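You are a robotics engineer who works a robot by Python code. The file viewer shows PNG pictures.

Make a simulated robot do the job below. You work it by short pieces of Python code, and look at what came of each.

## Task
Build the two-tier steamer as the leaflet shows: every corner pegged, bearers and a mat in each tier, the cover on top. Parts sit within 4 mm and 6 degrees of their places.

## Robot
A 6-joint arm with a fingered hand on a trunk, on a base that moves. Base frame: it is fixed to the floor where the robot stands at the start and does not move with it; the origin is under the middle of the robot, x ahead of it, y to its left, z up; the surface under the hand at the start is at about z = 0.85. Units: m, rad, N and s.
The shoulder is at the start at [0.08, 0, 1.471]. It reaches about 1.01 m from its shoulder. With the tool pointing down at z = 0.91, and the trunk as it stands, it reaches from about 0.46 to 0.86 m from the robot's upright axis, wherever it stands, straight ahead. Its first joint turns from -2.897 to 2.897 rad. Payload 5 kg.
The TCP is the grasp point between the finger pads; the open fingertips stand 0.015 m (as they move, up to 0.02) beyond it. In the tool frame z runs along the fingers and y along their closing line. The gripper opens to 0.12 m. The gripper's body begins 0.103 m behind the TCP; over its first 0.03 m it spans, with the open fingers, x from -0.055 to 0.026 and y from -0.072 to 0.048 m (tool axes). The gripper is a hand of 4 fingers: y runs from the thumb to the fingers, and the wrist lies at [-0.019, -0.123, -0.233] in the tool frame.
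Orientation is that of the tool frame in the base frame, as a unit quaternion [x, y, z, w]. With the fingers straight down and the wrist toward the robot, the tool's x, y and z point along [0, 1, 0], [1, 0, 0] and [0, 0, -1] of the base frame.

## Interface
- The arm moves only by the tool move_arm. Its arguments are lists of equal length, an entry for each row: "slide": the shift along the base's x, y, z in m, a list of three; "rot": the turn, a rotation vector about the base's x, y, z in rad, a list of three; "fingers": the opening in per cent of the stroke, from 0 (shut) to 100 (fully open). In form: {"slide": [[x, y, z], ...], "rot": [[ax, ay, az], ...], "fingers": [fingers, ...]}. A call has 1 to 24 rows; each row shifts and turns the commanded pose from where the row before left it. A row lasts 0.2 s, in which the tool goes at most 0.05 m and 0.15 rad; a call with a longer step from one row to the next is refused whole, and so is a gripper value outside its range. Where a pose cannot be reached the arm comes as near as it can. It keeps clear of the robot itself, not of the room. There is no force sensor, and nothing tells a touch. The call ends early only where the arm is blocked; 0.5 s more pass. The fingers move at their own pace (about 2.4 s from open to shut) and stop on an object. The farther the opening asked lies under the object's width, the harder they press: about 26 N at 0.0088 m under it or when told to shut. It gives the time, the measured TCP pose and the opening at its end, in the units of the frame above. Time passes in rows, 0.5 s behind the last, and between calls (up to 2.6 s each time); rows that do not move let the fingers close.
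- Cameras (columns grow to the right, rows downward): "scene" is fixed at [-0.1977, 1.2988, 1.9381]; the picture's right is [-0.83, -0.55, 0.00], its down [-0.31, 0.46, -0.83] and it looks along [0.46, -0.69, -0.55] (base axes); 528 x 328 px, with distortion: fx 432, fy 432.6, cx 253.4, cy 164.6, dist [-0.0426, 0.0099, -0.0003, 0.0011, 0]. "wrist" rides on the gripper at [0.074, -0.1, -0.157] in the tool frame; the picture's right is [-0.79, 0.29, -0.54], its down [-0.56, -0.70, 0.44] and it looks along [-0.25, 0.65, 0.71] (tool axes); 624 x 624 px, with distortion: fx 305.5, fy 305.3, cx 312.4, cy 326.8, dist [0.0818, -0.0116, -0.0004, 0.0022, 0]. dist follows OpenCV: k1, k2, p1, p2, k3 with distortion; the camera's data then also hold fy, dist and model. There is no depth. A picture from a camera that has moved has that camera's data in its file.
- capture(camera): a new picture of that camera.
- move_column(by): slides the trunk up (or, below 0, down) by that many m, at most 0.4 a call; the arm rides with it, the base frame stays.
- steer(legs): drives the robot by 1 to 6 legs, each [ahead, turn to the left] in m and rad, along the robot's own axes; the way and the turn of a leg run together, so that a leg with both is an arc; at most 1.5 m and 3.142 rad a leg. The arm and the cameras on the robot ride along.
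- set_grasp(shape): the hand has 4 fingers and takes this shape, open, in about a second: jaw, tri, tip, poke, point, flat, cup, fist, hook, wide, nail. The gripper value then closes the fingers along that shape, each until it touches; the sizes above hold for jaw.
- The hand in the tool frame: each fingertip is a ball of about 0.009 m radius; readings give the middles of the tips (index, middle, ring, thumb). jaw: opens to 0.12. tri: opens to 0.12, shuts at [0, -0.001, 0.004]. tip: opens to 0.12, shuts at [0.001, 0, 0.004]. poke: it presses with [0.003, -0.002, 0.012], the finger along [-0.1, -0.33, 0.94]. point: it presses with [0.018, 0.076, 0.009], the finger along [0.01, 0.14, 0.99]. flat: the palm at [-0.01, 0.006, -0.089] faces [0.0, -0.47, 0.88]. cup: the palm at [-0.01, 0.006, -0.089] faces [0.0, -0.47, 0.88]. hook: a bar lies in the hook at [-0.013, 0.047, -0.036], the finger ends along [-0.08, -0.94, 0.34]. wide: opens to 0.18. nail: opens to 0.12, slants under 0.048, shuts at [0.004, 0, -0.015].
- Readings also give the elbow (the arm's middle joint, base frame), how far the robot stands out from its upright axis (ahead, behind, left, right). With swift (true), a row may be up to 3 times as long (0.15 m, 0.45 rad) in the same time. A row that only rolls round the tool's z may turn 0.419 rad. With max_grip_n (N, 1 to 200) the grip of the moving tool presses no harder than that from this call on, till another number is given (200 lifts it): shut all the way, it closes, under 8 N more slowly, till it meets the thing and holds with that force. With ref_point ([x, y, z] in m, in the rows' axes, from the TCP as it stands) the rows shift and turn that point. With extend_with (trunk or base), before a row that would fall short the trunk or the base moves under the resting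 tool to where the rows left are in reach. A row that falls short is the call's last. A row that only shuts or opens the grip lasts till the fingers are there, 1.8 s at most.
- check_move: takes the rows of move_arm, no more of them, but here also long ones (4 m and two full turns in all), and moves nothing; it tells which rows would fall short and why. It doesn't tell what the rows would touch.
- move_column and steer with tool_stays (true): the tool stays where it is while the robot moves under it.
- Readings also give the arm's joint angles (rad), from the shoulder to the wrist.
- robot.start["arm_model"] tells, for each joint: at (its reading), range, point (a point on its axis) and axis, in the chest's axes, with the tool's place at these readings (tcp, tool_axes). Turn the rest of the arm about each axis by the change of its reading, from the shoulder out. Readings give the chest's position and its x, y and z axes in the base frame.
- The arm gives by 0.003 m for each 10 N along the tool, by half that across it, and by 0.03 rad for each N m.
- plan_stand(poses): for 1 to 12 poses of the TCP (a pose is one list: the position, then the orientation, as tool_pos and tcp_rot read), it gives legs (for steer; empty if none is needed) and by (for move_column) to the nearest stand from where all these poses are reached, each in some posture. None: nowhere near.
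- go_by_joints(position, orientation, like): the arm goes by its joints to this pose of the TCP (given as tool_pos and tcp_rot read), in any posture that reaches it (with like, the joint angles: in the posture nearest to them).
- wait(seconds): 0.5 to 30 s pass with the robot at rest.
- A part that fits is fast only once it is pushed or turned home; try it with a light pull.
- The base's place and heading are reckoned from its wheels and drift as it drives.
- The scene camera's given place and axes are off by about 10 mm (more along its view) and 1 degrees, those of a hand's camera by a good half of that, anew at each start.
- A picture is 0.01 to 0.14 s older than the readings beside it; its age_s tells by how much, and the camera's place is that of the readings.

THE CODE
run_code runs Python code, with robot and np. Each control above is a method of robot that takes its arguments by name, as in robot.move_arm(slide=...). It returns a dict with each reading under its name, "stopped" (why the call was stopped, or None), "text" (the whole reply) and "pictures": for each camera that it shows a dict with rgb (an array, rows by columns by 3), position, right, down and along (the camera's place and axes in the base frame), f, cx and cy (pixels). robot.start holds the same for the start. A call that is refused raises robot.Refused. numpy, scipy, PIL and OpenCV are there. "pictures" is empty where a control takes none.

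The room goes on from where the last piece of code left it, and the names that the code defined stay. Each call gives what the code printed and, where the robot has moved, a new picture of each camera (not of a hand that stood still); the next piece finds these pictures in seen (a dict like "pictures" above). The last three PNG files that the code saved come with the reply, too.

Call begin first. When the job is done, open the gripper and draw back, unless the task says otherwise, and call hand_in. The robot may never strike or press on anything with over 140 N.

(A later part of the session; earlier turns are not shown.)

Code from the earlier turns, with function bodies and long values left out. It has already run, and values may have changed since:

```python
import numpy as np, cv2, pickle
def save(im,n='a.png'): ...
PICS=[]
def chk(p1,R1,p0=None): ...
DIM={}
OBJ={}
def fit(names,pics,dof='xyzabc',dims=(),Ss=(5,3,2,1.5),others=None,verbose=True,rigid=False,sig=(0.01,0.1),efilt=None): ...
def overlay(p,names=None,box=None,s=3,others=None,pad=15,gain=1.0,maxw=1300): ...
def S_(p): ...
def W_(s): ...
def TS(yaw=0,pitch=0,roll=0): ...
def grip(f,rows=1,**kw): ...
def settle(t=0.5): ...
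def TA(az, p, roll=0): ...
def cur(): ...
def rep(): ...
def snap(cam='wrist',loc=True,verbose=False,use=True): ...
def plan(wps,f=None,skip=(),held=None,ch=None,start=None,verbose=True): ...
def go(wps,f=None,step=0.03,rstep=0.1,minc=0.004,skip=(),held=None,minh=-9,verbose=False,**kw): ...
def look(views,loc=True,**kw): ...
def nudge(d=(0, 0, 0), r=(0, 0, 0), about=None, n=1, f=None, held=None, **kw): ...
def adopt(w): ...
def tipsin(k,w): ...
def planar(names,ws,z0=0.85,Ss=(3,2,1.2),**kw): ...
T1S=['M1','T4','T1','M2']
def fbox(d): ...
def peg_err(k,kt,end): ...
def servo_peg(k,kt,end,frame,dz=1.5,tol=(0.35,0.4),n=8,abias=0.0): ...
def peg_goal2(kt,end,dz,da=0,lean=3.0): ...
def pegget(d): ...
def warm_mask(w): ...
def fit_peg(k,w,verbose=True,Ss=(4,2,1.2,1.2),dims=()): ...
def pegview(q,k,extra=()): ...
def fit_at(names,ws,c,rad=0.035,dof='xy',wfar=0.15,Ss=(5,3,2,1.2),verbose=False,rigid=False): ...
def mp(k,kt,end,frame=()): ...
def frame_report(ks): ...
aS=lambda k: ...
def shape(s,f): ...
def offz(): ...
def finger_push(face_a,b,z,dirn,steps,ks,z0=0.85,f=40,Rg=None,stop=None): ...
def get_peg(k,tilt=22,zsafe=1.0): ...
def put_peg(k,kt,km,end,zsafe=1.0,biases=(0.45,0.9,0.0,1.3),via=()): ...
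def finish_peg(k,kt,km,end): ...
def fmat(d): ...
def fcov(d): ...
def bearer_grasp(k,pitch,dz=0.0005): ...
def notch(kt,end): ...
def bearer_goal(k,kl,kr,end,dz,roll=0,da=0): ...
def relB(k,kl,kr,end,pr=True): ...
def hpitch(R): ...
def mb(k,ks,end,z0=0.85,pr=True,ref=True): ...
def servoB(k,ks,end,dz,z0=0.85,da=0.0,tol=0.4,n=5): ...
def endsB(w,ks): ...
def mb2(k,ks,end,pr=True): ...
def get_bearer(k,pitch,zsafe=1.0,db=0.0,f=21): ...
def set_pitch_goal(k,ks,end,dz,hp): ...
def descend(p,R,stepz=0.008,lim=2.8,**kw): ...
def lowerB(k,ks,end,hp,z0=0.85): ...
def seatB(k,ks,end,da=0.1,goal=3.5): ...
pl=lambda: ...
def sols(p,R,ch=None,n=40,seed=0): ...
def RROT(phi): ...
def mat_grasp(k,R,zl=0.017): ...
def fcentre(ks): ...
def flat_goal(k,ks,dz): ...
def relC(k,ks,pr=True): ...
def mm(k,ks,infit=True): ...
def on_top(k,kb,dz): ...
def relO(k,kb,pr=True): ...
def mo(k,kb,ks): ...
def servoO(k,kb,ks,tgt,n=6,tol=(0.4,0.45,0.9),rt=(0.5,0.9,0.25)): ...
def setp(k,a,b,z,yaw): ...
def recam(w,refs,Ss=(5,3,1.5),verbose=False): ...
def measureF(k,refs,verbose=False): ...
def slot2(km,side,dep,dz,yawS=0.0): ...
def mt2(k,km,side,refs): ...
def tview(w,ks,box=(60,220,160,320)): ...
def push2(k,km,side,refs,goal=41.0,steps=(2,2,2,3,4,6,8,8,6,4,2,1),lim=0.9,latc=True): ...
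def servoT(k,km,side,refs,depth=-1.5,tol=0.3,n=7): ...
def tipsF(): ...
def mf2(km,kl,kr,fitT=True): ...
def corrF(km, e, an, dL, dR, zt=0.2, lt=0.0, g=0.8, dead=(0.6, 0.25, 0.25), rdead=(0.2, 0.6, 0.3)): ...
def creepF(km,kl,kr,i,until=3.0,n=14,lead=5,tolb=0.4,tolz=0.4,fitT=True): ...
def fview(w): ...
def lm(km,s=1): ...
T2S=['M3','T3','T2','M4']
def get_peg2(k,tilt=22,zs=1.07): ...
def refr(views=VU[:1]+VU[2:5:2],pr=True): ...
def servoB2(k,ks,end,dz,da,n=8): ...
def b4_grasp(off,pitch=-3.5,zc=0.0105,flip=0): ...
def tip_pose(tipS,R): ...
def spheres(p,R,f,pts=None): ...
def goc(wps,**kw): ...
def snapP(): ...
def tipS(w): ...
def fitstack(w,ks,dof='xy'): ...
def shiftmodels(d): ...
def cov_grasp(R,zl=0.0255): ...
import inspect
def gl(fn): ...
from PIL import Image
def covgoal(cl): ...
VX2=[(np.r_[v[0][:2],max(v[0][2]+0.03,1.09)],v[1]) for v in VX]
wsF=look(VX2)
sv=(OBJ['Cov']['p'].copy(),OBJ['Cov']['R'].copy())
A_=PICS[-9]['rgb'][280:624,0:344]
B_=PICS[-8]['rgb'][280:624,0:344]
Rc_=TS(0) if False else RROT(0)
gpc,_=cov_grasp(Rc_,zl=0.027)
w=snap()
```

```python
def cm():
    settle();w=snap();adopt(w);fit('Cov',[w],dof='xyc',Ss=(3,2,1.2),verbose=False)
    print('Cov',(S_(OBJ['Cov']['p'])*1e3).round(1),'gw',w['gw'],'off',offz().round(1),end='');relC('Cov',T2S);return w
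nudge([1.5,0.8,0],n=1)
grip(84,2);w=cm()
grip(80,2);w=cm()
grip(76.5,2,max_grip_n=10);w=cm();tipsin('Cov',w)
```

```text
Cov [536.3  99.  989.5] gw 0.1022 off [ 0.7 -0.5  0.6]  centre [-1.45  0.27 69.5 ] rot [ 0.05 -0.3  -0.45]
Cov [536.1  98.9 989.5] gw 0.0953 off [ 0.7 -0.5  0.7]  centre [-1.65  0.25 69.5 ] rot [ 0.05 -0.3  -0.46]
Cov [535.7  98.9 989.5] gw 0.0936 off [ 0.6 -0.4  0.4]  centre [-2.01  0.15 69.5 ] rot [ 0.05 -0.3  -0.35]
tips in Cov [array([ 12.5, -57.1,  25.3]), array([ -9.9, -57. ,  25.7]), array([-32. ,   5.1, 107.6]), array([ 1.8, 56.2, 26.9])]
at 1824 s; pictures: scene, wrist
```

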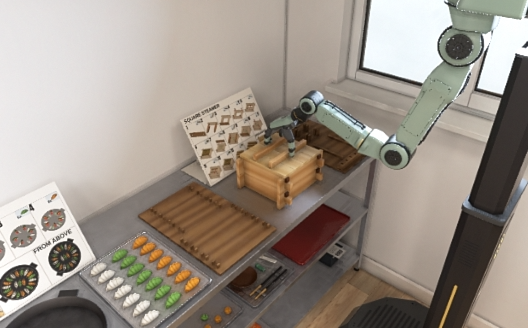

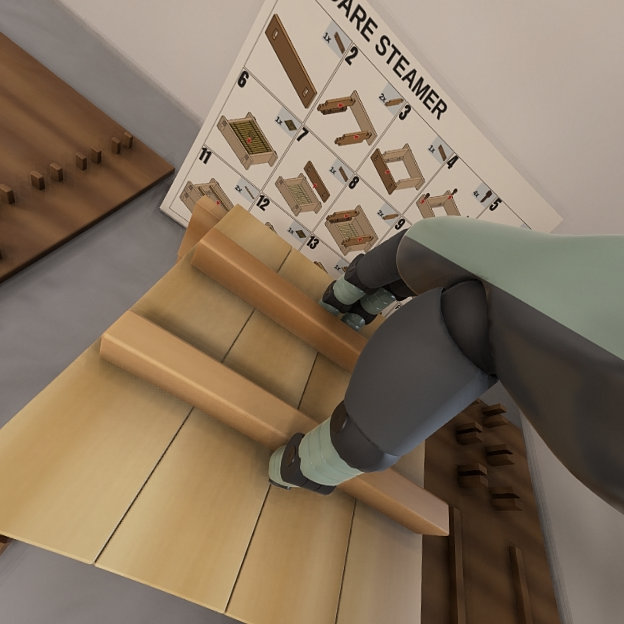

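```python
GOAL=np.array([538.2,98.0])
for it in range(4):
    e_=GOAL-S_(OBJ['Cov']['p'])[:2]*1e3
    if np.abs(e_).max()<0.4: break
    d_=np.clip(e_,-1.5,1.5)
    nudge([d_[0],d_[1],0],n=2);w=cm()
```

```text
Cov [536.9  98.7 989.5] gw 0.0943 off [-0.1 -0.3  0.2]  centre [-0.86 -0.03 69.5 ] rot [ 0.05 -0.3  -0.32]
Cov [538.   98.1 989.5] gw 0.0943 off [0.5 0.2 0.4]  centre [ 0.29 -0.62 69.5 ] rot [ 0.05 -0.3  -0.29]
at 1827 s; pictures: scene, wrist
```

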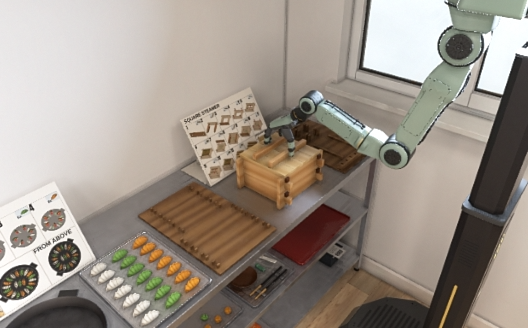

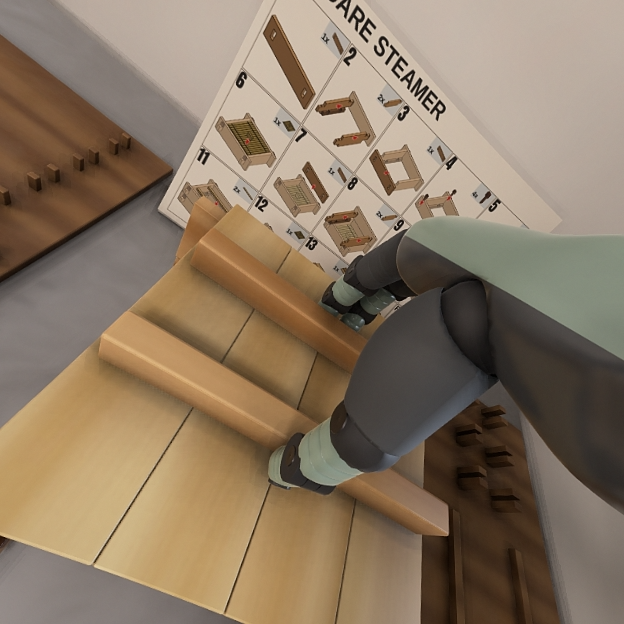

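```python
for f in (80,84,92):
    grip(f,2);w=cm()
tipsin('Cov',w)
```

```text
Cov [538.   98.1 989.5] gw 0.0952 off [0.4 0.1 0.5]  centre [ 0.29 -0.63 69.5 ] rot [ 0.05 -0.3  -0.32]
Cov [538.   98.  989.5] gw 0.1009 off [0.4 0.2 0.4]  centre [ 0.25 -0.68 69.5 ] rot [ 0.05 -0.3  -0.29]
Cov [537.6  98.1 989.5] gw 0.11 off [0.4 0.1 0.4]  centre [-0.08 -0.65 69.5 ] rot [ 0.05 -0.3  -0.3 ]
tips in Cov [array([ 12.7, -65.6,  26.5]), array([-10.4, -66. ,  25.4]), array([-32.8,   5.5,  96.7]), array([ 0.9, 63.4, 27.2])]
at 1830 s; pictures: scene, wrist
```

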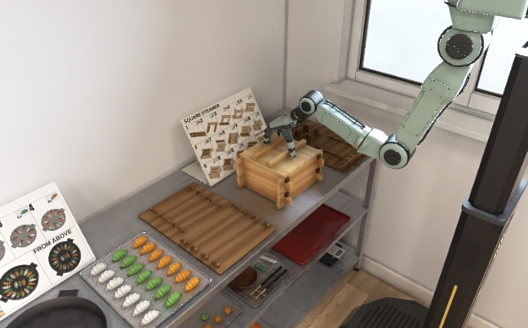

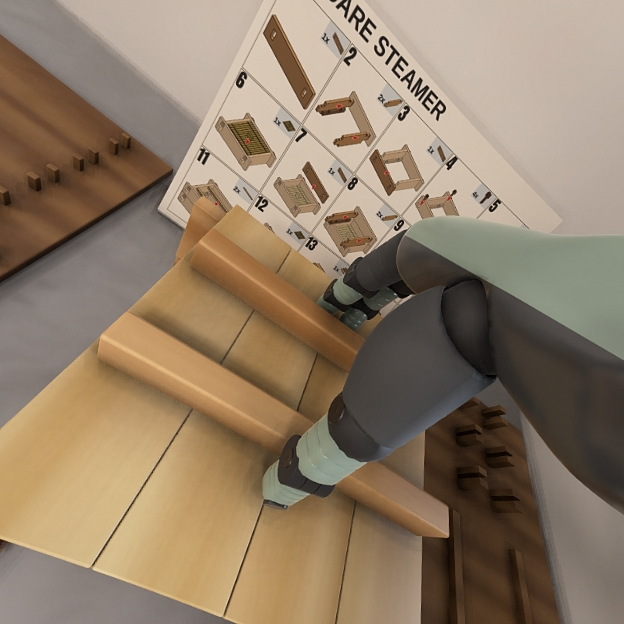

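```python
nudge([0,0,25],n=4);nudge([0,0,50],n=3);w=cm()
wsF=look(VX2)
fit('Cov',wsF,Ss=(3,2,1.2))
fit(T2S,wsF,dof='xyc',rigid=True,Ss=(3,2,1.2))
fit(T1S,wsF,dof='xyc',rigid=True,Ss=(3,2,1.2))
for nm,ks in (('lower',T1S),('upper',T2S)):
    c_,R_=fcentre(ks);print(nm,(S_(c_)*1e3).round(1))
relC('Cov',T2S);relC('Cov',T1S)
print([k for k in OBJ])
save(overlay(wsF[1],['Cov']+T2S+T1S,box=(0,80,320,480),s=3),'b.png')
```

```text
Cov [537.8  98.2 989.5] gw 0.11 off [ 0.3 -0.7 -0. ]  centre [ 0.09 -0.46 69.5 ] rot [ 0.05 -0.3  -0.4 ]
fit n 961 med 0.264 inl 0.82 sd [0.07 0.1  0.11 0.07 0.06 0.04]
  Cov S [537.8  98.3 989.7] zyx [89.88 -0.04 -0.27]
fit n 603 med 0.253 inl 0.83 sd [0.12 0.11 0.04]
  M3 S [643.2  99.1 920. ] zyx [90.13  0.    0.  ]
  T3 S [537.3 203.2 920. ] zyx [-179.73    0.      0.  ]
  T2 S [537.7  -6.3 920. ] zyx [0.41 0.   0.  ]
  M4 S [432.9  97.5 920. ] zyx [90.1  0.   0. ]
fit n 535 med 0.175 inl 0.94 sd [0.09 0.09 0.03]
  M1 S [643.8  97.6 850. ] zyx [90.21  0.    0.  ]
  T4 S [538.1 202.  850. ] zyx [-179.93    0.      0.  ]
  T1 S [538.7  -7.9 850. ] zyx [0.24 0.   0.  ]
  M2 S [433.   96.7 850. ] zyx [90.1  0.   0. ]
lower [538.4  97.  850. ]
upper [538.   98.5 920. ]
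  centre [-0.18 -0.15 69.66] rot [ 0.04 -0.27 -0.34]
  centre [ -0.58   1.28 139.66] rot [ 0.04 -0.27 -0.27]
['M1', 'T3', 'T2', 'T1', 'M2', 'M3', 'M4', 'T4', 'rail', 'P2', 'P3', 'P4', 'P5', 'P6', 'P7', 'P8', 'P1', 'B1', 'B2', 'B3', 'B4', 'Mat1', 'Mat2', 'Cov']
at 1846 s; pictures: scene, wrist, b.png
```

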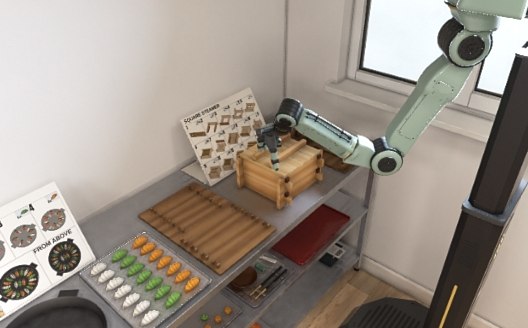

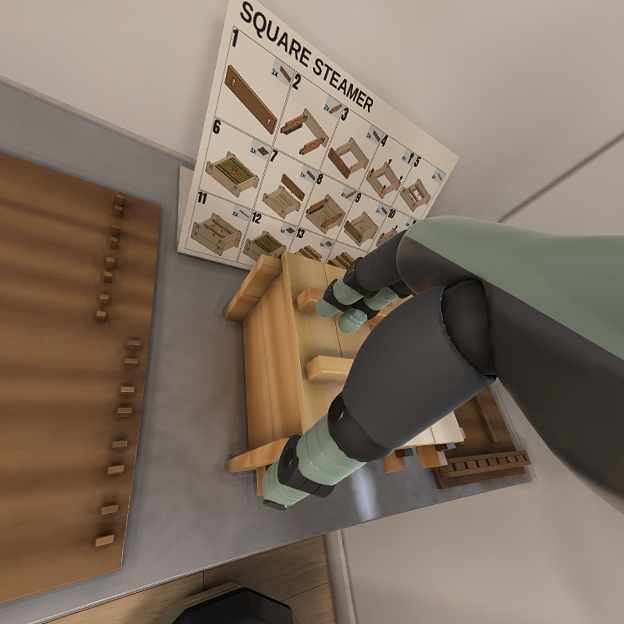

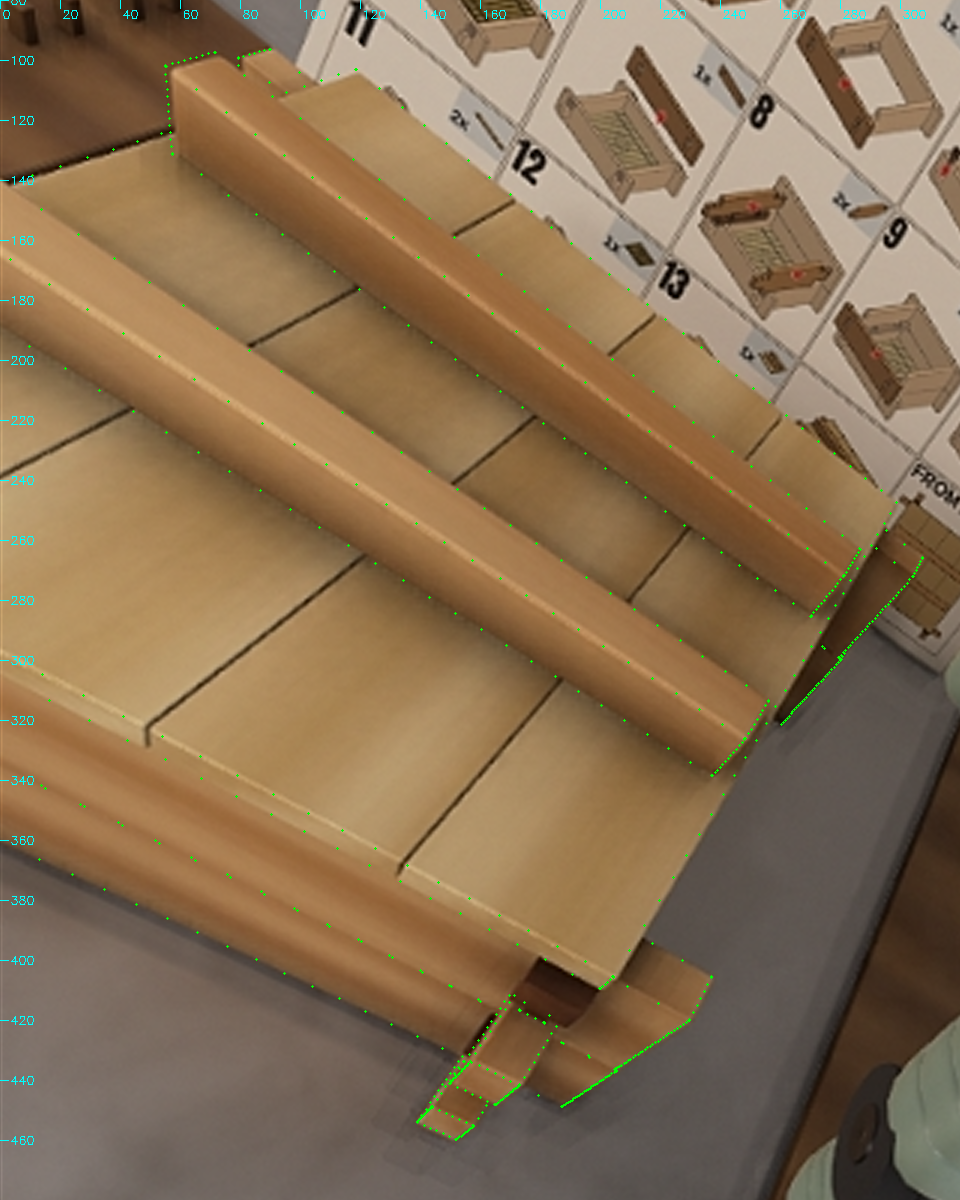

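```python
pc,Rc=cur()
goc([(pc+np.array([0,0,0.07]),Rc)],f=100,step=0.03)
pe=W_([0.38,0.16,1.20]);Re=TA(-15,70,0)
print(plan([(pe,Re)],f=100));t_=chk(pe,Re);print(t_[:120])
if t_.startswith('every'): goc([(pe,Re)],f=100,step=0.03,rstep=0.08)
robot.wait(seconds=2)
w=snap();adopt(w);fit('Cov',[w],dof='xyc',Ss=(3,2,1.2));relC('Cov',T2S);rep()
sc=robot.capture(camera='scene')['pictures']['scene']['rgb']
Image.fromarray(sc).crop((200,100,380,230)).resize((1080,780),Image.LANCZOS).save('a.png')
```

```text
plan [ 380.  160. 1200.] marg 0.09 dq 0.09 clear 129 ('Cov', 6)
[0.0892 0.129  9.    ]
every row is in reach
fingertips at the last pose, as now bent (base frame): [[0.467, 0.092, 1.22], [0.458, 0.071, 1.219
fit n 289 med 0.178 inl 0.98 sd [0.18 0.16 0.11]
  Cov S [537.6  98.2 989.7] zyx [89.85 -0.04 -0.27]
  centre [-0.45 -0.32 69.66] rot [ 0.04 -0.27 -0.38]
t 1849.0 S [ 379.6  159.1 1200. ] rv [ -2.63 -19.82 -14.78] w 0.1188 q [-0.646 -0.045  2.471 -0.731 -1.648  0.55 ] cz 1.555 stop None
at 1851 s; pictures: scene, wrist, a.png
```

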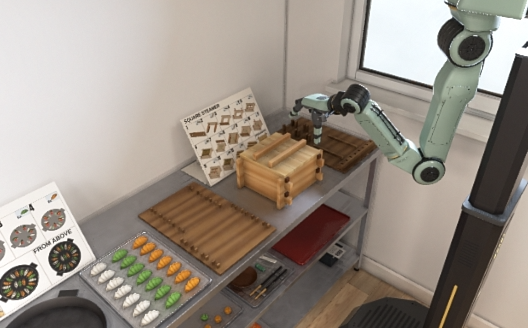

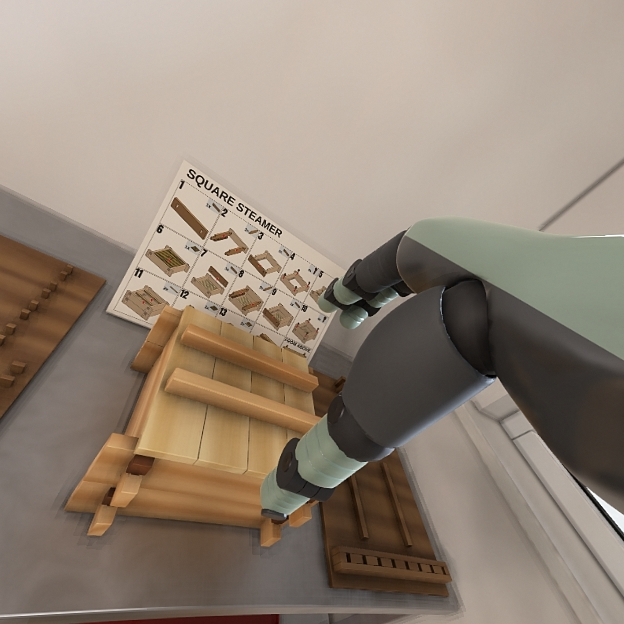

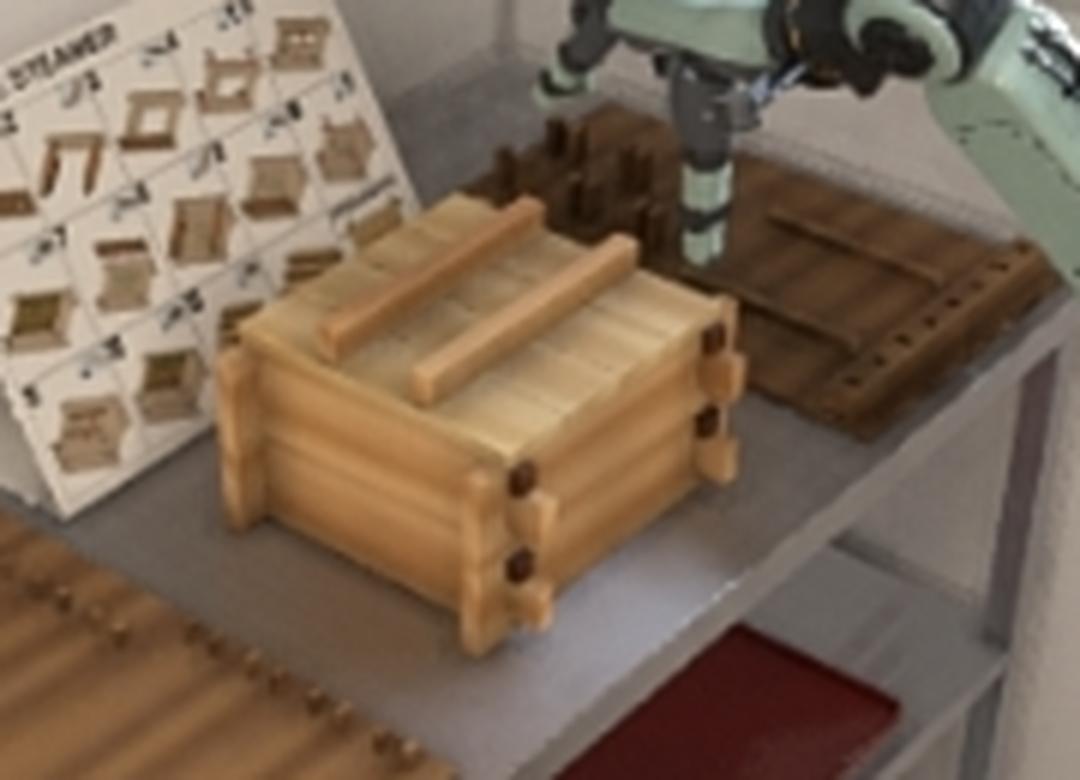

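Request:
hand_in()

```text
Handed in.
```

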